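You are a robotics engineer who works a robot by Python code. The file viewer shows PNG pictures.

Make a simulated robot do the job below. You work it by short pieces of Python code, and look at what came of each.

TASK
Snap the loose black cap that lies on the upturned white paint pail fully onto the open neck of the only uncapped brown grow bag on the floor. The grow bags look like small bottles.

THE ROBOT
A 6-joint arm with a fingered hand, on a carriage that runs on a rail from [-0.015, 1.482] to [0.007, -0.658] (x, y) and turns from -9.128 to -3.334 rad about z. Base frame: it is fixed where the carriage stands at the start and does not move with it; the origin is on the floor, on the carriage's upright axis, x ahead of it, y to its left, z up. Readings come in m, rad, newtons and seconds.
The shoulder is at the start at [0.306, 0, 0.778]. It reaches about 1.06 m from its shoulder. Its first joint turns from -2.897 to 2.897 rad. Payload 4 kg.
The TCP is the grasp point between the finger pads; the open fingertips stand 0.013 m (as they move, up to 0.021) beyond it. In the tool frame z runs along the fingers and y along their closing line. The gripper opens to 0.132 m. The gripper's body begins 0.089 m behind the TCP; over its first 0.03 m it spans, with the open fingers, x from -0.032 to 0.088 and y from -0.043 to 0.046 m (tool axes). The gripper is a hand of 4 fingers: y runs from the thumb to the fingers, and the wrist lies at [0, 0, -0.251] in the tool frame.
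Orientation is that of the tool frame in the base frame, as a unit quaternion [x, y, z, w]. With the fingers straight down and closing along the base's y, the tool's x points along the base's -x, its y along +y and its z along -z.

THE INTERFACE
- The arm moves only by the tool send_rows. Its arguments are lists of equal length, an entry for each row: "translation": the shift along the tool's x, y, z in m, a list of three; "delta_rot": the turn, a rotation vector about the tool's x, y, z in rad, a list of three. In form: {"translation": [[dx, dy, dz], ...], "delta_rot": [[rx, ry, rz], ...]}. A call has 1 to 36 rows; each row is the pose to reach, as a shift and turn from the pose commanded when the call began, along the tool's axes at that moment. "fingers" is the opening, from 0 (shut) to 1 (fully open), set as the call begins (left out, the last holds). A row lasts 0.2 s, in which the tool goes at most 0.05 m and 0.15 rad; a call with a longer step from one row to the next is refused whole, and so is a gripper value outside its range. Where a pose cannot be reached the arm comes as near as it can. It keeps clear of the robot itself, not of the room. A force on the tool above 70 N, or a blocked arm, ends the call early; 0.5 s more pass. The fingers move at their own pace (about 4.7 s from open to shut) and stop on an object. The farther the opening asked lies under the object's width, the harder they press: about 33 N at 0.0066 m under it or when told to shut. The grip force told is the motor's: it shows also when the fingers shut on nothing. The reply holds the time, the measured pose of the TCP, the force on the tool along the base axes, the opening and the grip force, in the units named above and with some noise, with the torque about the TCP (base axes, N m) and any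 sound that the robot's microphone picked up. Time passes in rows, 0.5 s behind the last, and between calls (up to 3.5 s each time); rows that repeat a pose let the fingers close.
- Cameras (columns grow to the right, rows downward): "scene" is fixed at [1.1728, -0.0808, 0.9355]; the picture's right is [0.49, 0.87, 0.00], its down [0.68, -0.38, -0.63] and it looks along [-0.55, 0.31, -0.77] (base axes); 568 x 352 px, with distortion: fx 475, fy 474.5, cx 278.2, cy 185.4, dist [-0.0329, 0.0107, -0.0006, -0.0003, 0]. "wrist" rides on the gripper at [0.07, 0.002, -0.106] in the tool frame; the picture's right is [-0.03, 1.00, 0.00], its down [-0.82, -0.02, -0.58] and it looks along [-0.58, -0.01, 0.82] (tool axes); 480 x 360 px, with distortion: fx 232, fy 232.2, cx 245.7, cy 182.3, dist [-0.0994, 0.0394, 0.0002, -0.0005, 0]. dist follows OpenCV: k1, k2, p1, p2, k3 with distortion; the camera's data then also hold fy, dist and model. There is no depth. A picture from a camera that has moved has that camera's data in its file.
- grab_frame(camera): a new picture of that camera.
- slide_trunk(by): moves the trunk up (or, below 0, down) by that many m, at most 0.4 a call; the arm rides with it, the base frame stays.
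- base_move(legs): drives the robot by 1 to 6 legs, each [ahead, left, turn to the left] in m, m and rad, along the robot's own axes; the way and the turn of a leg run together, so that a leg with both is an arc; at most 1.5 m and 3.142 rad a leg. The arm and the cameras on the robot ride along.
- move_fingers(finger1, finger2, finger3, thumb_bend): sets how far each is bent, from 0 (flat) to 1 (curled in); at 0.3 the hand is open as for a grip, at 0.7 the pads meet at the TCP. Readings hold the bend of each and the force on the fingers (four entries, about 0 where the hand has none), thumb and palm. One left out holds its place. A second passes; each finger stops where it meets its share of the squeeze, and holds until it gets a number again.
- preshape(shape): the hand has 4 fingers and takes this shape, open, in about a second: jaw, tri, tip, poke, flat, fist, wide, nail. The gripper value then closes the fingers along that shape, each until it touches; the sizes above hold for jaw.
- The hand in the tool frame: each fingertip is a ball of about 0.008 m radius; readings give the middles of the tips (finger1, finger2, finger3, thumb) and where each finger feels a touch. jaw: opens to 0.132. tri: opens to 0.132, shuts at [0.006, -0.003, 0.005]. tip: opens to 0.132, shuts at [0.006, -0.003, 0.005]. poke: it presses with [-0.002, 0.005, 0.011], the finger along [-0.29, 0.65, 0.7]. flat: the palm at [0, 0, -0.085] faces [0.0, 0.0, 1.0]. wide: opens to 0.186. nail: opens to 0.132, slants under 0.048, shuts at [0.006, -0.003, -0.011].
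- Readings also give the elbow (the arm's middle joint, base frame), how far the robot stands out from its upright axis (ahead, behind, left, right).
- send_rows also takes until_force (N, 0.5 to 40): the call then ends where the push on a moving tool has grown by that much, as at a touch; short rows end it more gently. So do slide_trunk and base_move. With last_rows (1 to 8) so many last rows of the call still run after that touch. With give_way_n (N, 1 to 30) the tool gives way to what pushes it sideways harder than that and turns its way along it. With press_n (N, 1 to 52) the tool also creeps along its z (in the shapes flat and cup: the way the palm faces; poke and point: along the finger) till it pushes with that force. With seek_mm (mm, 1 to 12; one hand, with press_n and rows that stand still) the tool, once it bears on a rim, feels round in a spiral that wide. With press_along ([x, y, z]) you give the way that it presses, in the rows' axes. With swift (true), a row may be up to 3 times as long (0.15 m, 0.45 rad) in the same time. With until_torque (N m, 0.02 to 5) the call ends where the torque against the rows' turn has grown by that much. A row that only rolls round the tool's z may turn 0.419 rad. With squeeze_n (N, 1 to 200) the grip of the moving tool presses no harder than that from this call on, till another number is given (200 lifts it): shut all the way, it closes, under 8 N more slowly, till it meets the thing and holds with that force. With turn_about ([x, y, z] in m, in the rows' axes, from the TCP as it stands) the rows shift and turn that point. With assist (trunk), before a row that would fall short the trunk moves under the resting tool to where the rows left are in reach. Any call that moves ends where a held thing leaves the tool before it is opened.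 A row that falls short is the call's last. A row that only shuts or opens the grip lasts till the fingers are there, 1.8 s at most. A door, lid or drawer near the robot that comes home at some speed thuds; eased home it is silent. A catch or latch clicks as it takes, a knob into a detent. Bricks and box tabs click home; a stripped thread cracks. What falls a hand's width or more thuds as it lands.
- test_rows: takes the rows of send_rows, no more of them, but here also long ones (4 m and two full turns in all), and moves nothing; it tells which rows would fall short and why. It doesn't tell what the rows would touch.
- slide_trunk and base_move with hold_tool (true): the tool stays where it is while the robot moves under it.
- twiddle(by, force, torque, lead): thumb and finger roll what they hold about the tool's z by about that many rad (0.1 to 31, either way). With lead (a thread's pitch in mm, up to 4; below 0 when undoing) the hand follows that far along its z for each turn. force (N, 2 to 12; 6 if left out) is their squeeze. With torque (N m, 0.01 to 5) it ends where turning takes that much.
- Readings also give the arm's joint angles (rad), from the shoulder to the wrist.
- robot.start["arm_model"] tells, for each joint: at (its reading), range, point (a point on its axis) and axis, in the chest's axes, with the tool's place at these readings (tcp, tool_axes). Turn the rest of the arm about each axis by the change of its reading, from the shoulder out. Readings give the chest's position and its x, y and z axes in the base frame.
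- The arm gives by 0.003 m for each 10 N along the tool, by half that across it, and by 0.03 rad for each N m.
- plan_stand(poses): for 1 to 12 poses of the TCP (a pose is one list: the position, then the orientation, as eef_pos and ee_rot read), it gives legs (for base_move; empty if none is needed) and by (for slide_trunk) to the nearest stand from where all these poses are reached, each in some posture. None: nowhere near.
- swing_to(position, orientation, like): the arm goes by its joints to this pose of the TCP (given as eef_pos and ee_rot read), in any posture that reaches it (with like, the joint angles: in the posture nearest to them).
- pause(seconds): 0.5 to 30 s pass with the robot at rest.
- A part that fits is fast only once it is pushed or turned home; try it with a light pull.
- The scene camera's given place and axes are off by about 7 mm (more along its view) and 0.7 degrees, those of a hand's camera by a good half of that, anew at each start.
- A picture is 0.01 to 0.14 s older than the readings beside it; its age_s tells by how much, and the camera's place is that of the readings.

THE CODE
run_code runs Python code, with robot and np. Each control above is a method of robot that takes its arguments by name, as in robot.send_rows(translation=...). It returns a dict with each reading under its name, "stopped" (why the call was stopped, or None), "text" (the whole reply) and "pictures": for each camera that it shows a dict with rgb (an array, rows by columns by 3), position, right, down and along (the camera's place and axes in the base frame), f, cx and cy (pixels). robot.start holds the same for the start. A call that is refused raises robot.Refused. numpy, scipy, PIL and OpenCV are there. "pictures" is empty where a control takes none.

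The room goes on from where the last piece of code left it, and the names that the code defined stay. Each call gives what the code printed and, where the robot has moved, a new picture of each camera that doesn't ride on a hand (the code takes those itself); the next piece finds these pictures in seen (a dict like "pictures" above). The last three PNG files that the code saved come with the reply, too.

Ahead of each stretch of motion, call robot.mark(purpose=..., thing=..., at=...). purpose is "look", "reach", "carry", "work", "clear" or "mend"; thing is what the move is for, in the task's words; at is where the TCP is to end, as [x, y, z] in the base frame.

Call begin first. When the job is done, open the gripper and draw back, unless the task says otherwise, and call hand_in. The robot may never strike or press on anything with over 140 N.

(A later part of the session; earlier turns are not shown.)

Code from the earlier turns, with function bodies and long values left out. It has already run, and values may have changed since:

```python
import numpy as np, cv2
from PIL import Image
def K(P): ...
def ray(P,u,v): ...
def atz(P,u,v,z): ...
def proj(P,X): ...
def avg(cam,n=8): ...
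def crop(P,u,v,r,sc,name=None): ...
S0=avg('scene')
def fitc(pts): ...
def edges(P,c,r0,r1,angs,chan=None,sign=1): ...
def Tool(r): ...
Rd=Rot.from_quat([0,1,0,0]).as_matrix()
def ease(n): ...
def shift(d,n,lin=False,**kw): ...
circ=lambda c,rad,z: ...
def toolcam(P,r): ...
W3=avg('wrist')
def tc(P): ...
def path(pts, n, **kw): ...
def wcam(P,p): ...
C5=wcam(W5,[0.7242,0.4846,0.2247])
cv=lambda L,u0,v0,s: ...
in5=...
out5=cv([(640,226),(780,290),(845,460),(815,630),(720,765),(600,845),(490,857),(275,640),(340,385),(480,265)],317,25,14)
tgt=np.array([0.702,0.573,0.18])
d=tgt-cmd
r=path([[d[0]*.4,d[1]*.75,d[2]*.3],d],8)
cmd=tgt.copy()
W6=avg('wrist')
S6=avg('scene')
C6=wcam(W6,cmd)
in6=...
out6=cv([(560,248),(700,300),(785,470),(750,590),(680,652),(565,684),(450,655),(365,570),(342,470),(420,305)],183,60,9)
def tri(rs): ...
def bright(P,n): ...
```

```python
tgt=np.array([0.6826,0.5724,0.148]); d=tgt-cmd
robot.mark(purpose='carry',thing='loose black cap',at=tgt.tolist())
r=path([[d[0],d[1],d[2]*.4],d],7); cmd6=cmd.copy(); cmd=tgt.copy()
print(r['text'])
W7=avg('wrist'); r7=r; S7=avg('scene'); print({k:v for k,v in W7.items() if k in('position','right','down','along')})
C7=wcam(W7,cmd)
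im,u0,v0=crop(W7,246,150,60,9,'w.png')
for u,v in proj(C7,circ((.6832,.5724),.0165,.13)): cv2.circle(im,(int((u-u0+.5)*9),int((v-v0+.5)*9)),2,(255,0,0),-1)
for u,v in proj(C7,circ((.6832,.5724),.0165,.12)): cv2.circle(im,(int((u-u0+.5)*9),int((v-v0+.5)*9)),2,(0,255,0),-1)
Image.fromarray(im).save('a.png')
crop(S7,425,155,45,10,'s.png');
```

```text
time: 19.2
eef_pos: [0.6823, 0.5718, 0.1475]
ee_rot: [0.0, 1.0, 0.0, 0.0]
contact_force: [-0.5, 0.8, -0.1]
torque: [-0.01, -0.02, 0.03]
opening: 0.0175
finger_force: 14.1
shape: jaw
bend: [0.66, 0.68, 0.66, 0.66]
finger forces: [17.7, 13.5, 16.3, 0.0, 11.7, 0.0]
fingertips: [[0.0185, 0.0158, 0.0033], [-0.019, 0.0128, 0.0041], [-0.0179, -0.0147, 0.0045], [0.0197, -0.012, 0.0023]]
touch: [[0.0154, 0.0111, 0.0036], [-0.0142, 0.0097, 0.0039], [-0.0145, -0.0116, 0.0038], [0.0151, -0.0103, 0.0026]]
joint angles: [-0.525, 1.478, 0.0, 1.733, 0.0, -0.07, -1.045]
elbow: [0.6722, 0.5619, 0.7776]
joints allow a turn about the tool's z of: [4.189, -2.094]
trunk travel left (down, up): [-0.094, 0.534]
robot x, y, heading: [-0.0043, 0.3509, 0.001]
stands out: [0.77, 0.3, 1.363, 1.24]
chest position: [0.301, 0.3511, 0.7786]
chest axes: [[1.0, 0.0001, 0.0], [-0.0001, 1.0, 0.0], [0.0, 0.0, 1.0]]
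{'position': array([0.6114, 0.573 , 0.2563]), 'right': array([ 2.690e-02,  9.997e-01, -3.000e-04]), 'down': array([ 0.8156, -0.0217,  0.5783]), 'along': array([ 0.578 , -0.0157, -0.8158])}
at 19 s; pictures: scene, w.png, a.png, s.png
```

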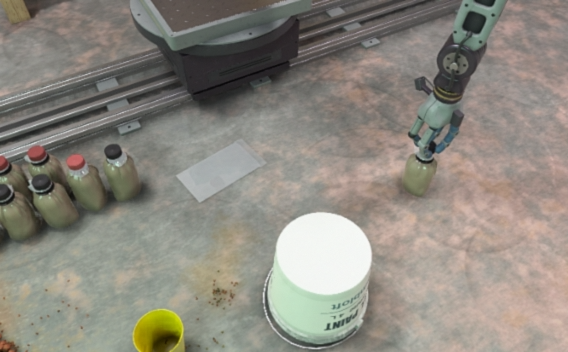

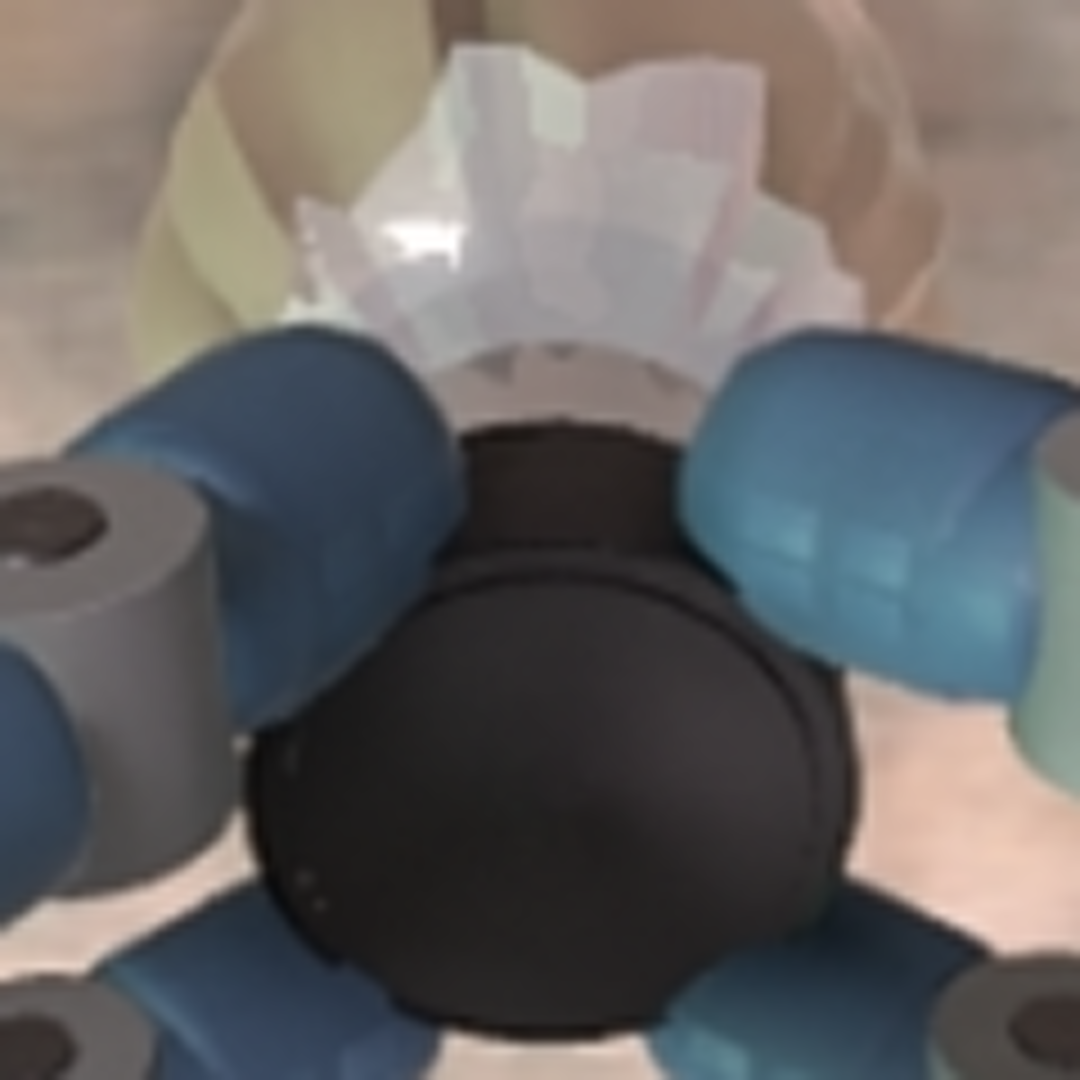

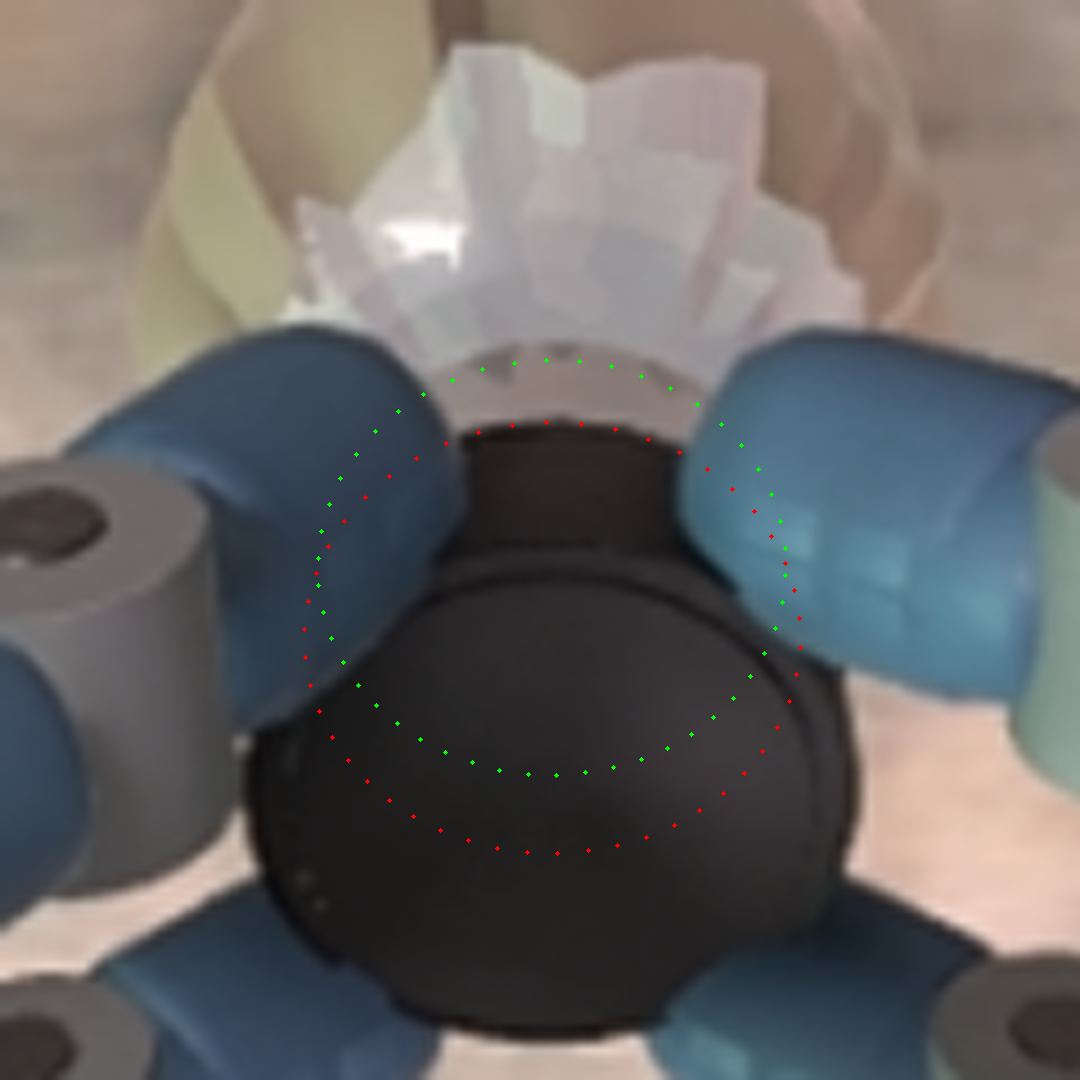

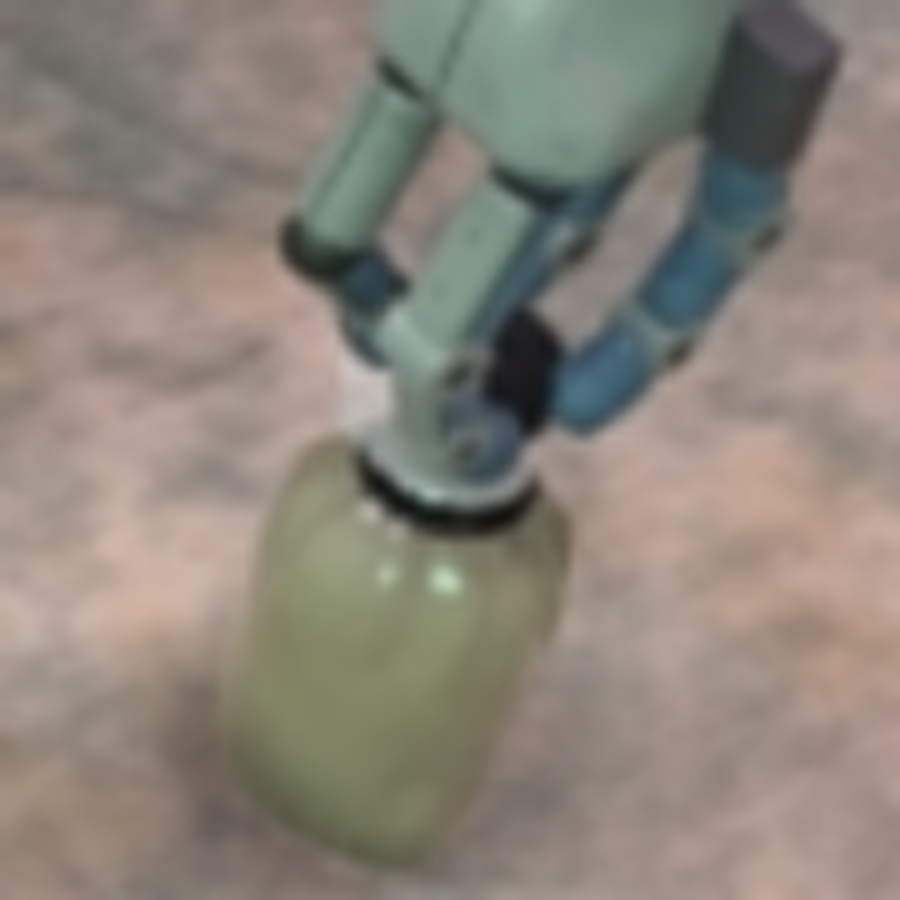

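```python
print(tri([ray(C6,*cv([(563,205)],183,60,9)[0]),ray(C7,*cv([(560,342)],186,90,9)[0])]))
robot.mark(purpose='work',thing='black cap onto the open neck of the grow bag',at=[0.6826,0.5726,0.131])
rows=[(Rd.T@np.array([0,0.0002,-z])).tolist() for z in np.arange(1,20)*0.001]
r=robot.send_rows(translation=rows,delta_rot=[[0,0,0]]*len(rows),until_force=5)
print(r['text'])
W8=avg('wrist'); r8=r; S8=avg('scene'); print(W8['position'])
crop(W8,246,150,60,9,'w.png'); crop(S8,425,155,45,10,'s.png');
```

```text
(array([0.66586039, 0.57307119, 0.11903538]), [np.float64(0.0002695202434040823), np.float64(0.0002695202434040028)])
time: 23.6
eef_pos: [0.6819, 0.5733, 0.1322]
ee_rot: [0.0, 1.0, 0.001, 0.001]
contact_force: [-0.4, -0.3, 0.6]
torque: [0.05, -0.01, 0.0]
opening: 0.0181
finger_force: 19.8
shape: jaw
bend: [0.66, 0.68, 0.67, 0.66]
finger forces: [23.0, 18.6, 22.0, 0.0, 18.8, 0.0]
fingertips: [[0.0189, 0.0152, 0.0037], [-0.018, 0.0119, 0.0036], [-0.0179, -0.0147, 0.0045], [0.0197, -0.012, 0.0023]]
touch: [[0.0158, 0.0116, 0.0044], [-0.0145, 0.0101, 0.0064], [-0.0156, -0.0116, 0.0036], [0.016, -0.0102, 0.0028]]
joint angles: [-0.527, 1.515, 0.0, 1.693, -0.007, -0.068, -1.038]
elbow: [0.6713, 0.5652, 0.7626]
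joints allow a turn about the tool's z of: [4.189, -2.094]
trunk travel left (down, up): [-0.094, 0.534]
robot x, y, heading: [-0.0043, 0.3509, 0.001]
stands out: [0.77, 0.3, 1.363, 1.24]
chest position: [0.301, 0.3511, 0.7786]
chest axes: [[1.0, 0.0001, 0.0], [-0.0001, 1.0, 0.0], [0.0, 0.0, 1.0]]
heard: snap
stopped in row 19: the force on the tool changed by as much as was asked; the commanded pose now lies on the row's line, as far along as the tool got
[0.6122 0.5747 0.2403]
at 24 s; pictures: scene, w.png, s.png
```

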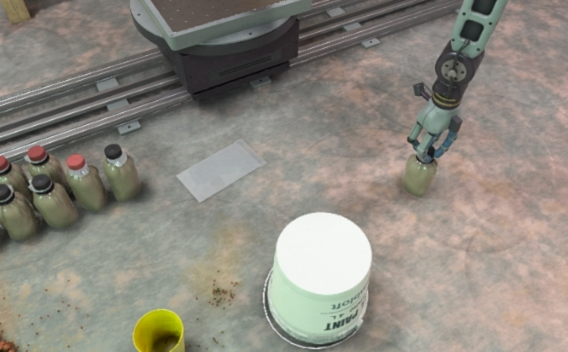

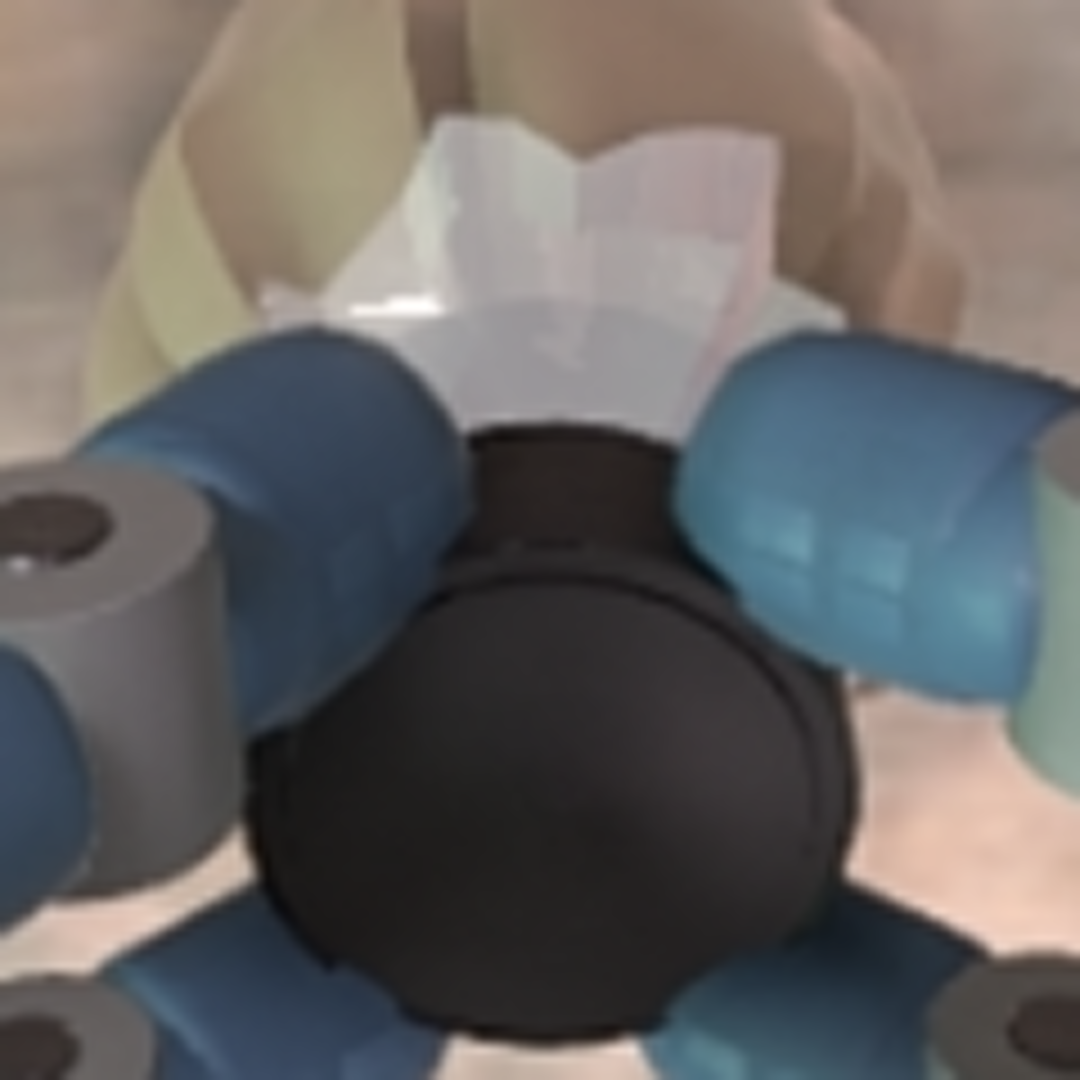

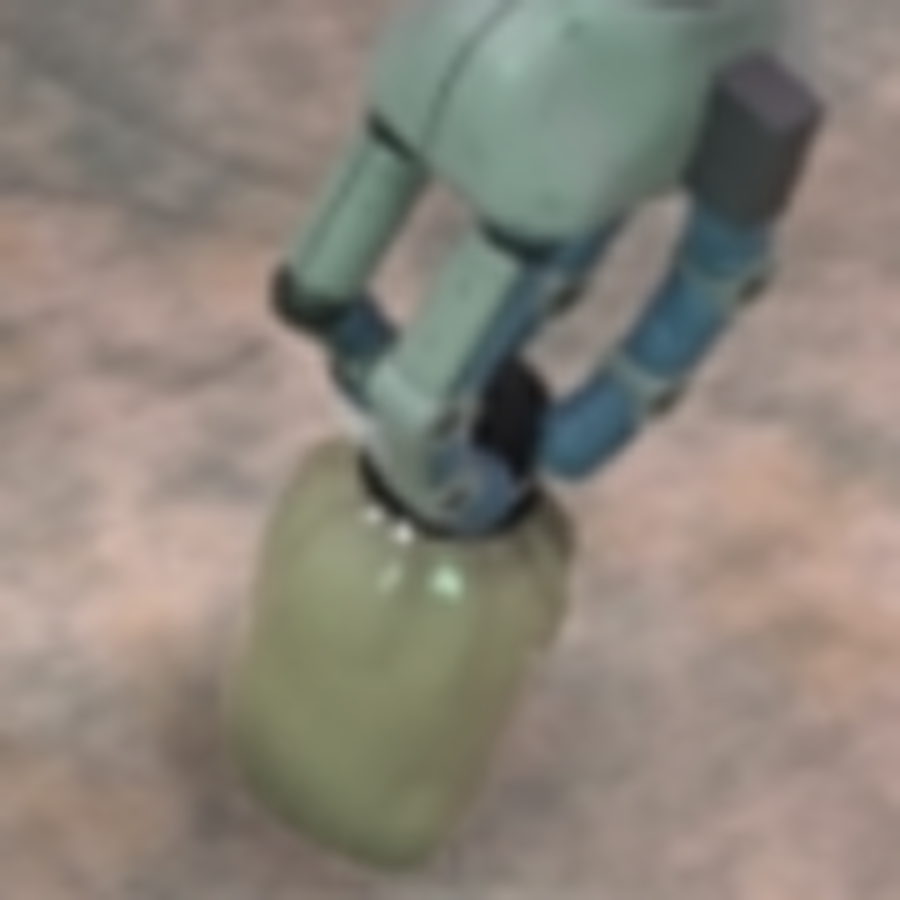

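```python
r=robot.send_rows(translation=[[0,0,0]]*6,delta_rot=[[0,0,0]]*6,press_n=15)
print(r['text'])
W9=avg('wrist'); r9=r; S9=avg('scene'); print(W9['position'])
crop(W9,246,150,60,9,'w.png');
```

```text
time: 25.1
eef_pos: [0.6822, 0.5729, 0.1309]
ee_rot: [-0.001, 1.0, 0.0, -0.001]
contact_force: [-2.4, 0.0, 14.0]
mean force: [-1.2, -0.49, 12.37]
torque: [0.01, 0.07, 0.08]
opening: 0.0188
finger_force: 20.3
shape: jaw
bend: [0.66, 0.69, 0.67, 0.66]
finger forces: [27.0, 17.9, 22.5, 0.0, 19.7, 0.0]
fingertips: [[0.0177, 0.015, 0.0023], [-0.0178, 0.012, 0.0029], [-0.0182, -0.0136, 0.0027], [0.0204, -0.011, 0.0031]]
touch: [[0.0158, 0.0116, 0.003], [-0.0141, 0.0091, 0.004], [-0.0138, -0.0131, 0.003], [0.0163, -0.0093, 0.0016]]
joint angles: [-0.527, 1.518, 0.0, 1.686, -0.012, -0.061, -1.033]
elbow: [0.6695, 0.5644, 0.7611]
joints allow a turn about the tool's z of: [4.189, -2.094]
trunk travel left (down, up): [-0.094, 0.534]
robot x, y, heading: [-0.0043, 0.3509, 0.001]
stands out: [0.771, 0.3, 1.363, 1.24]
chest position: [0.3008, 0.351, 0.7787]
chest axes: [[1.0, 0.0001, 0.0003], [-0.0001, 1.0, 0.0001], [-0.0003, -0.0001, 1.0]]
[0.6127 0.5734 0.2388]
at 25 s; pictures: scene, w.png
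```

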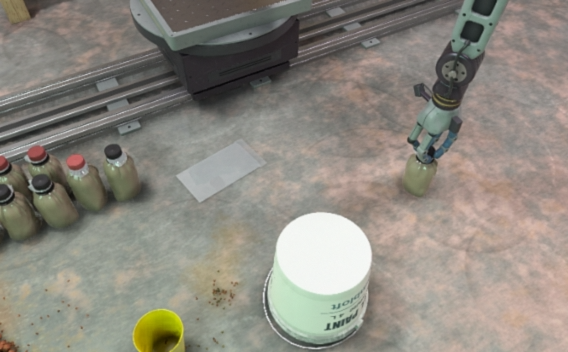

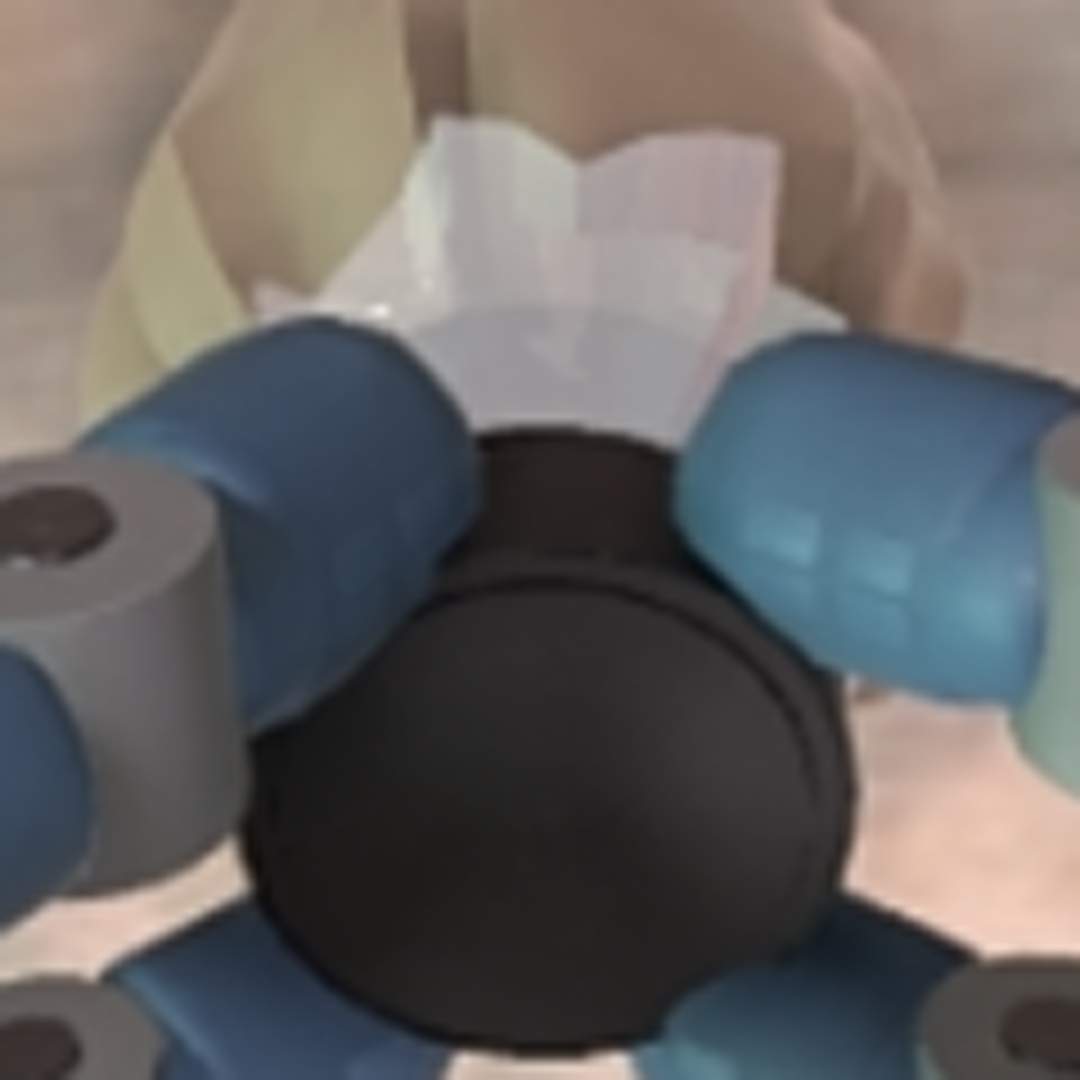

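```python
robot.mark(purpose='work',thing='black cap on the grow bag (light pull to check)',at=[0.6822,0.5729,0.135])
zs=[.002,.004,.006,.0075,.0085,.0085,.0085,.0085]
r=robot.send_rows(translation=[[0,0,-z] for z in zs],delta_rot=[[0,0,0]]*len(zs))
print(r['text'])
W10=avg('wrist'); r10=r; S10=avg('scene'); print(W10['position'])
crop(W10,246,150,60,9,'w.png'); crop(S10,425,155,45,10,'s.png');
```

```text
time: 26.8
eef_pos: [0.6821, 0.5746, 0.1332]
ee_rot: [0.0, 1.0, 0.0, 0.0]
contact_force: [-0.1, -1.1, -1.9]
mean force: [0.22, 0.1, -2.93]
torque: [-0.03, -0.01, -0.02]
opening: 0.0174
finger_force: 20.2
shape: jaw
bend: [0.66, 0.69, 0.67, 0.66]
finger forces: [22.9, 21.8, 20.9, 0.0, 19.9, 0.1]
fingertips: [[0.0181, 0.0151, 0.0035], [-0.0178, 0.011, 0.0022], [-0.0182, -0.0136, 0.0027], [0.0211, -0.0123, 0.0035]]
touch: [[0.016, 0.0119, 0.0034], [-0.0141, 0.0086, 0.006], [-0.0149, -0.0114, 0.0037], [0.0159, -0.0099, 0.0031]]
joint angles: [-0.529, 1.513, 0.0, 1.695, 0.0, -0.066, -1.042]
elbow: [0.6683, 0.5672, 0.7618]
joints allow a turn about the tool's z of: [4.189, -2.094]
trunk travel left (down, up): [-0.094, 0.534]
robot x, y, heading: [-0.0043, 0.3509, 0.001]
stands out: [0.77, 0.3, 1.363, 1.24]
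chest position: [0.301, 0.3511, 0.7786]
chest axes: [[1.0, 0.0001, -0.0001], [-0.0001, 1.0, 0.0], [0.0001, 0.0, 1.0]]
[0.6101 0.574  0.2415]
at 27 s; pictures: scene, w.png, s.png
```

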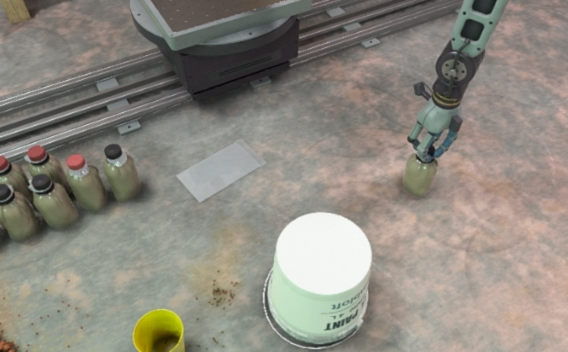

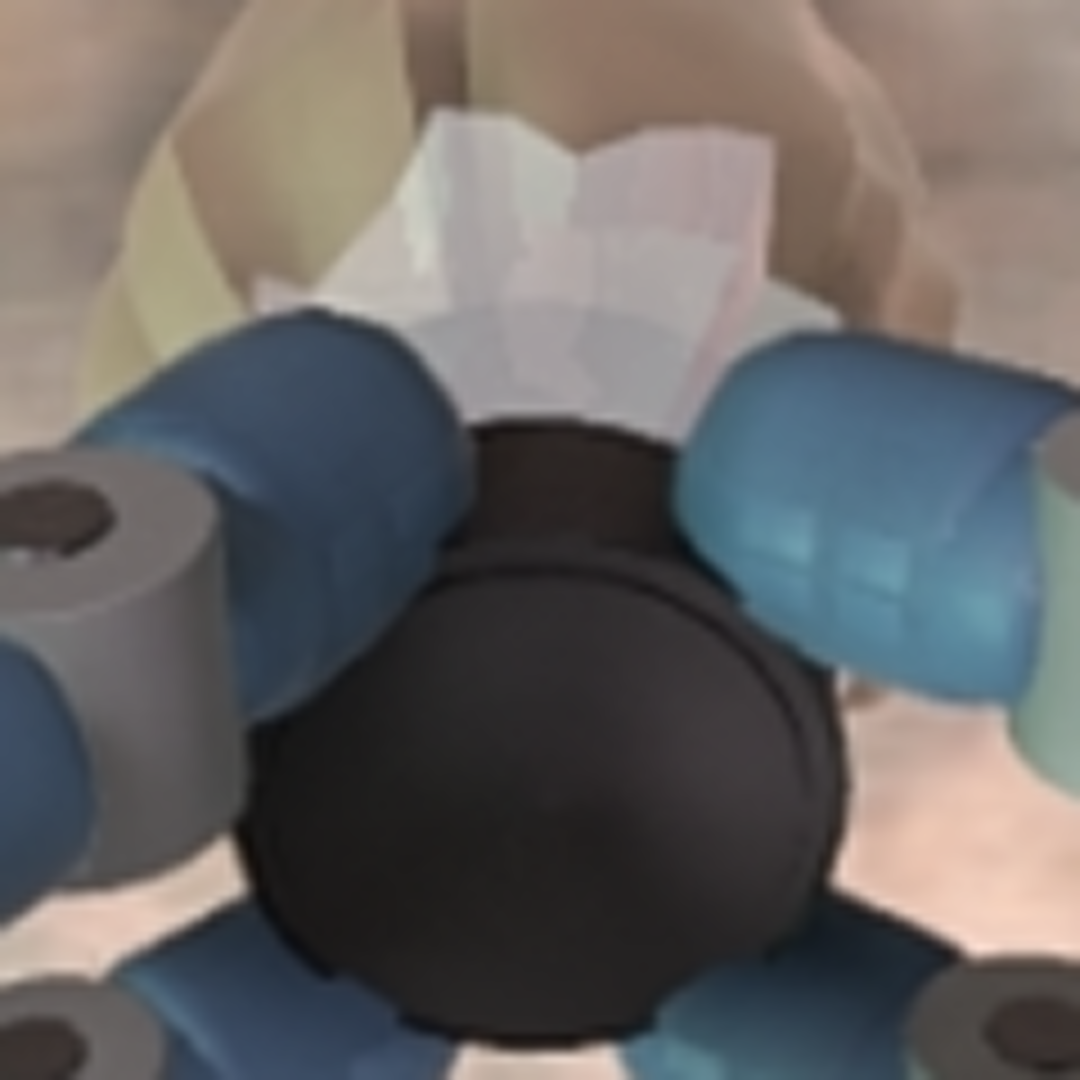

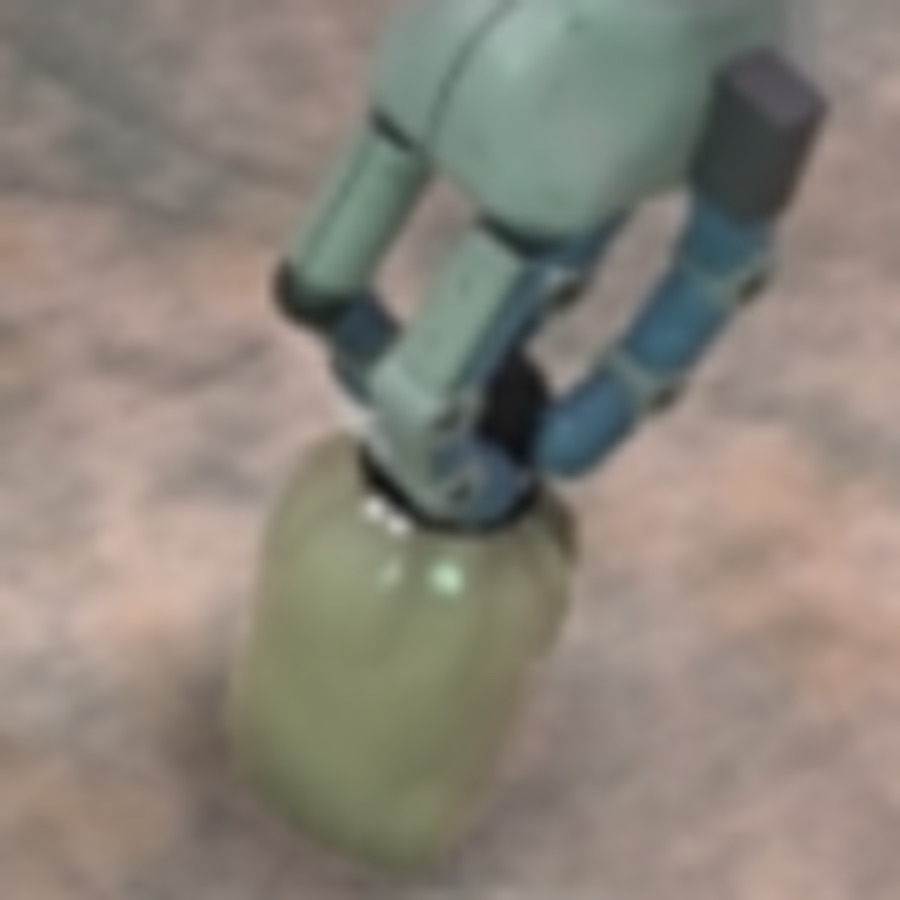

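```python
robot.mark(purpose='clear',thing='capped grow bag',at=[0.70,0.573,0.28])
r=robot.send_rows(translation=[[0,0,.0012],[0,0,.0023]],delta_rot=[[0,0,0]]*2)
print(r['eef_pos'],r['contact_force'])
P=[np.zeros(3)]*5+[np.array([0.02*s*s,0,0.15*s]) for s in ease(11)]
r=robot.send_rows(translation=[(Rd.T@p).tolist() for p in P],delta_rot=[[0,0,0]]*len(P),fingers=0.8)
print(r['text'])
W11=avg('wrist'); S11=avg('scene'); r11=r
crop(W11,243,80,55,9,'w.png')
a,_,_=crop(S0,421,168,35,9); b,_,_=crop(S11,421,168,35,9); c,_,_=crop(S11,50,200,35,9)
Image.fromarray(np.hstack([a,b,c])).save('s.png')
```

```text
[0.6823, 0.5729, 0.1328] [0.2, 0.3, -0.9]
time: 32.2
eef_pos: [0.7025, 0.5714, 0.2821]
ee_rot: [0.0, 1.0, 0.0, 0.0]
contact_force: [0.0, -0.3, 0.3]
torque: [0.01, -0.04, 0.01]
opening: 0.1049
finger_force: 0.1
shape: jaw
bend: [0.38, 0.38, 0.38, 0.38]
finger forces: [0.0, 0.0, 0.0, 0.0, 0.1, 0.0]
fingertips: [[0.018, 0.0609, 0.0053], [-0.0185, 0.0607, 0.0047], [-0.0181, -0.0608, 0.0056], [0.0181, -0.0607, 0.0052]]
joint angles: [-0.506, 1.168, 0.0, 1.941, -0.01, 0.033, -1.054]
elbow: [0.6544, 0.5452, 0.9082]
joints allow a turn about the tool's z of: [4.363, -2.269]
trunk travel left (down, up): [-0.094, 0.534]
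robot x, y, heading: [-0.0043, 0.3509, 0.001]
stands out: [0.77, 0.3, 1.363, 1.24]
chest position: [0.3009, 0.3511, 0.7786]
chest axes: [[1.0, 0.0001, 0.0], [-0.0001, 1.0, 0.0], [0.0, 0.0, 1.0]]
at 32 s; pictures: scene, w.png, s.png
```

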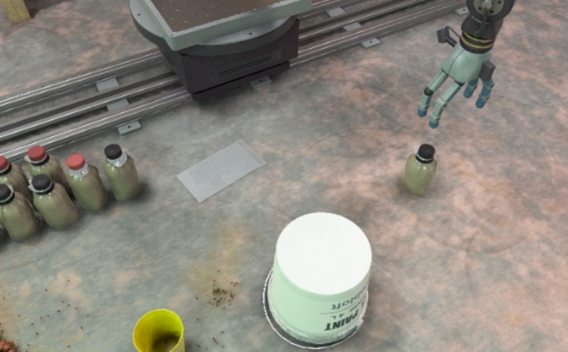

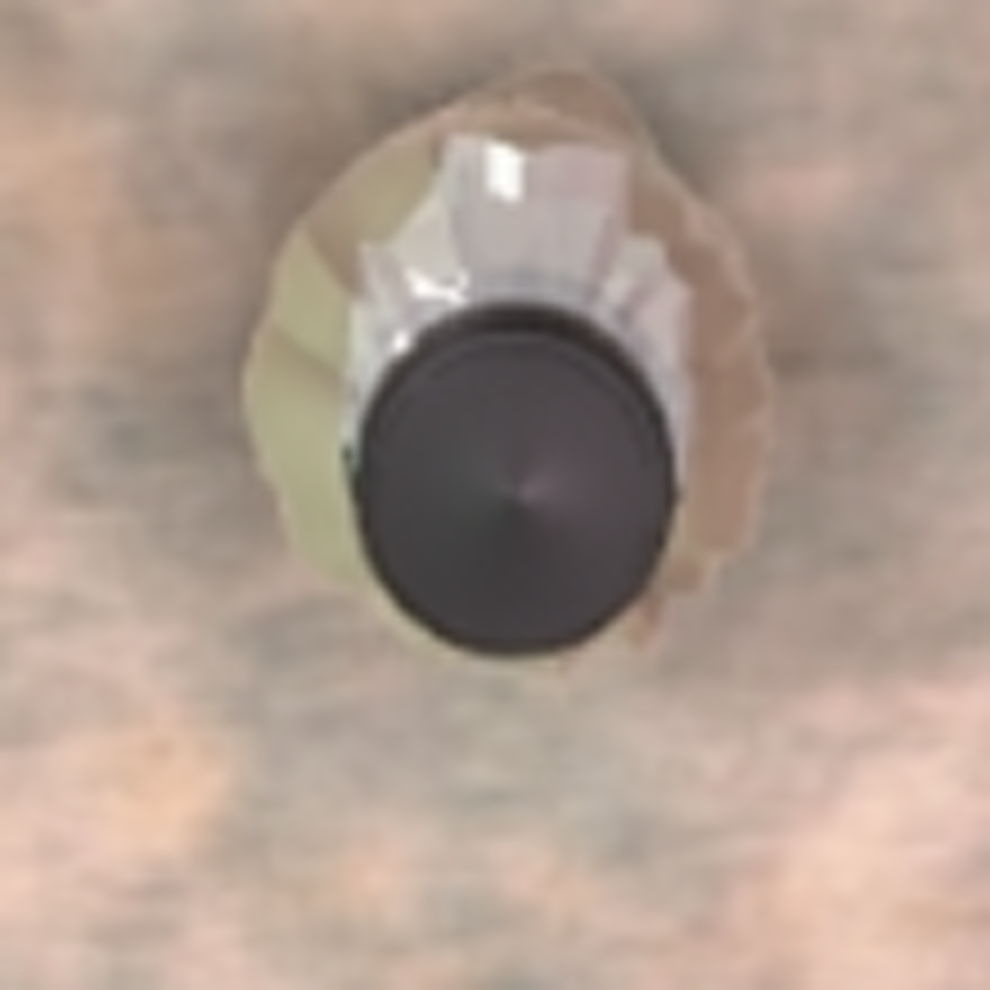

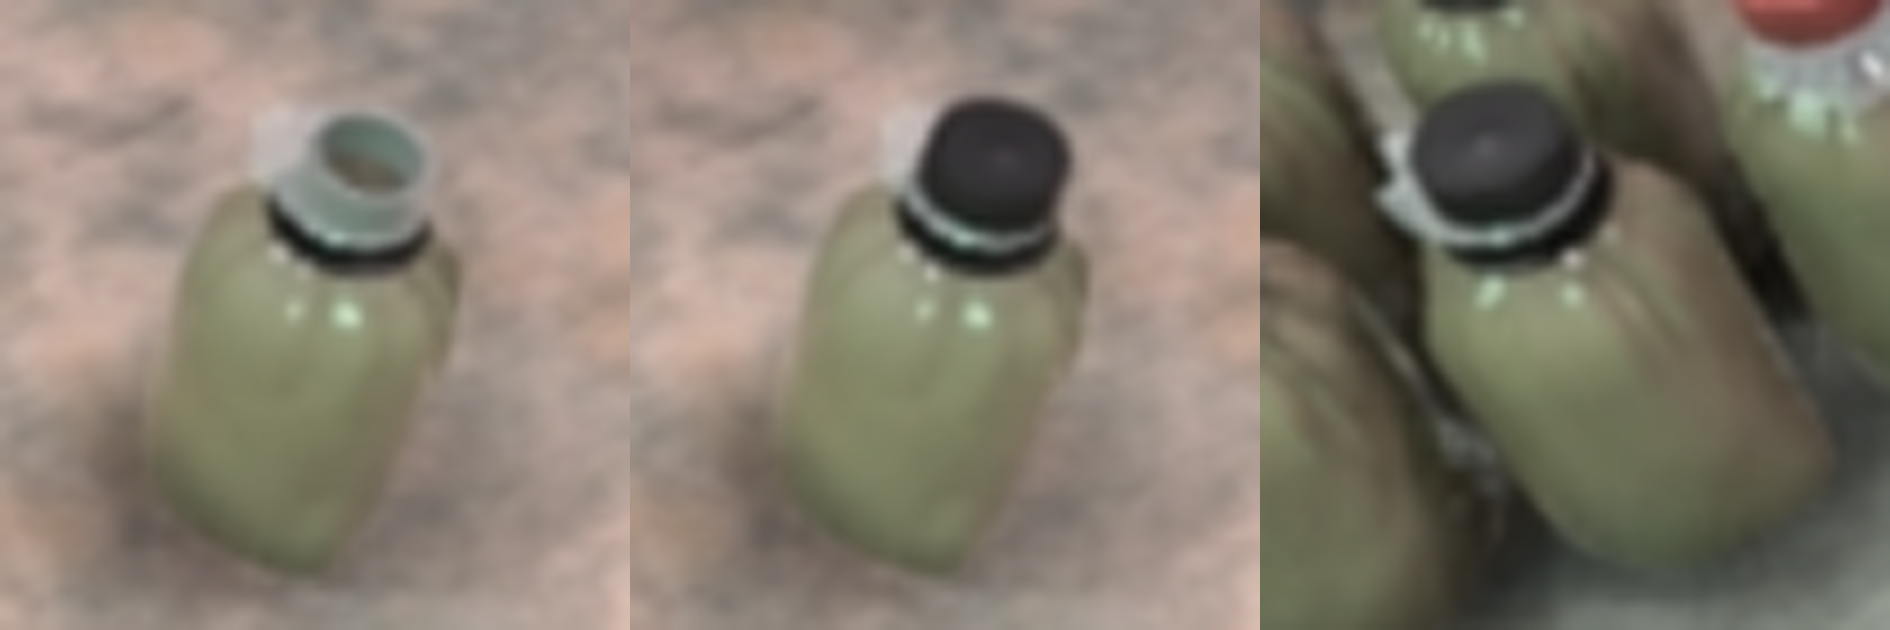

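Request:
hand_in()

```text
Handed in.
```

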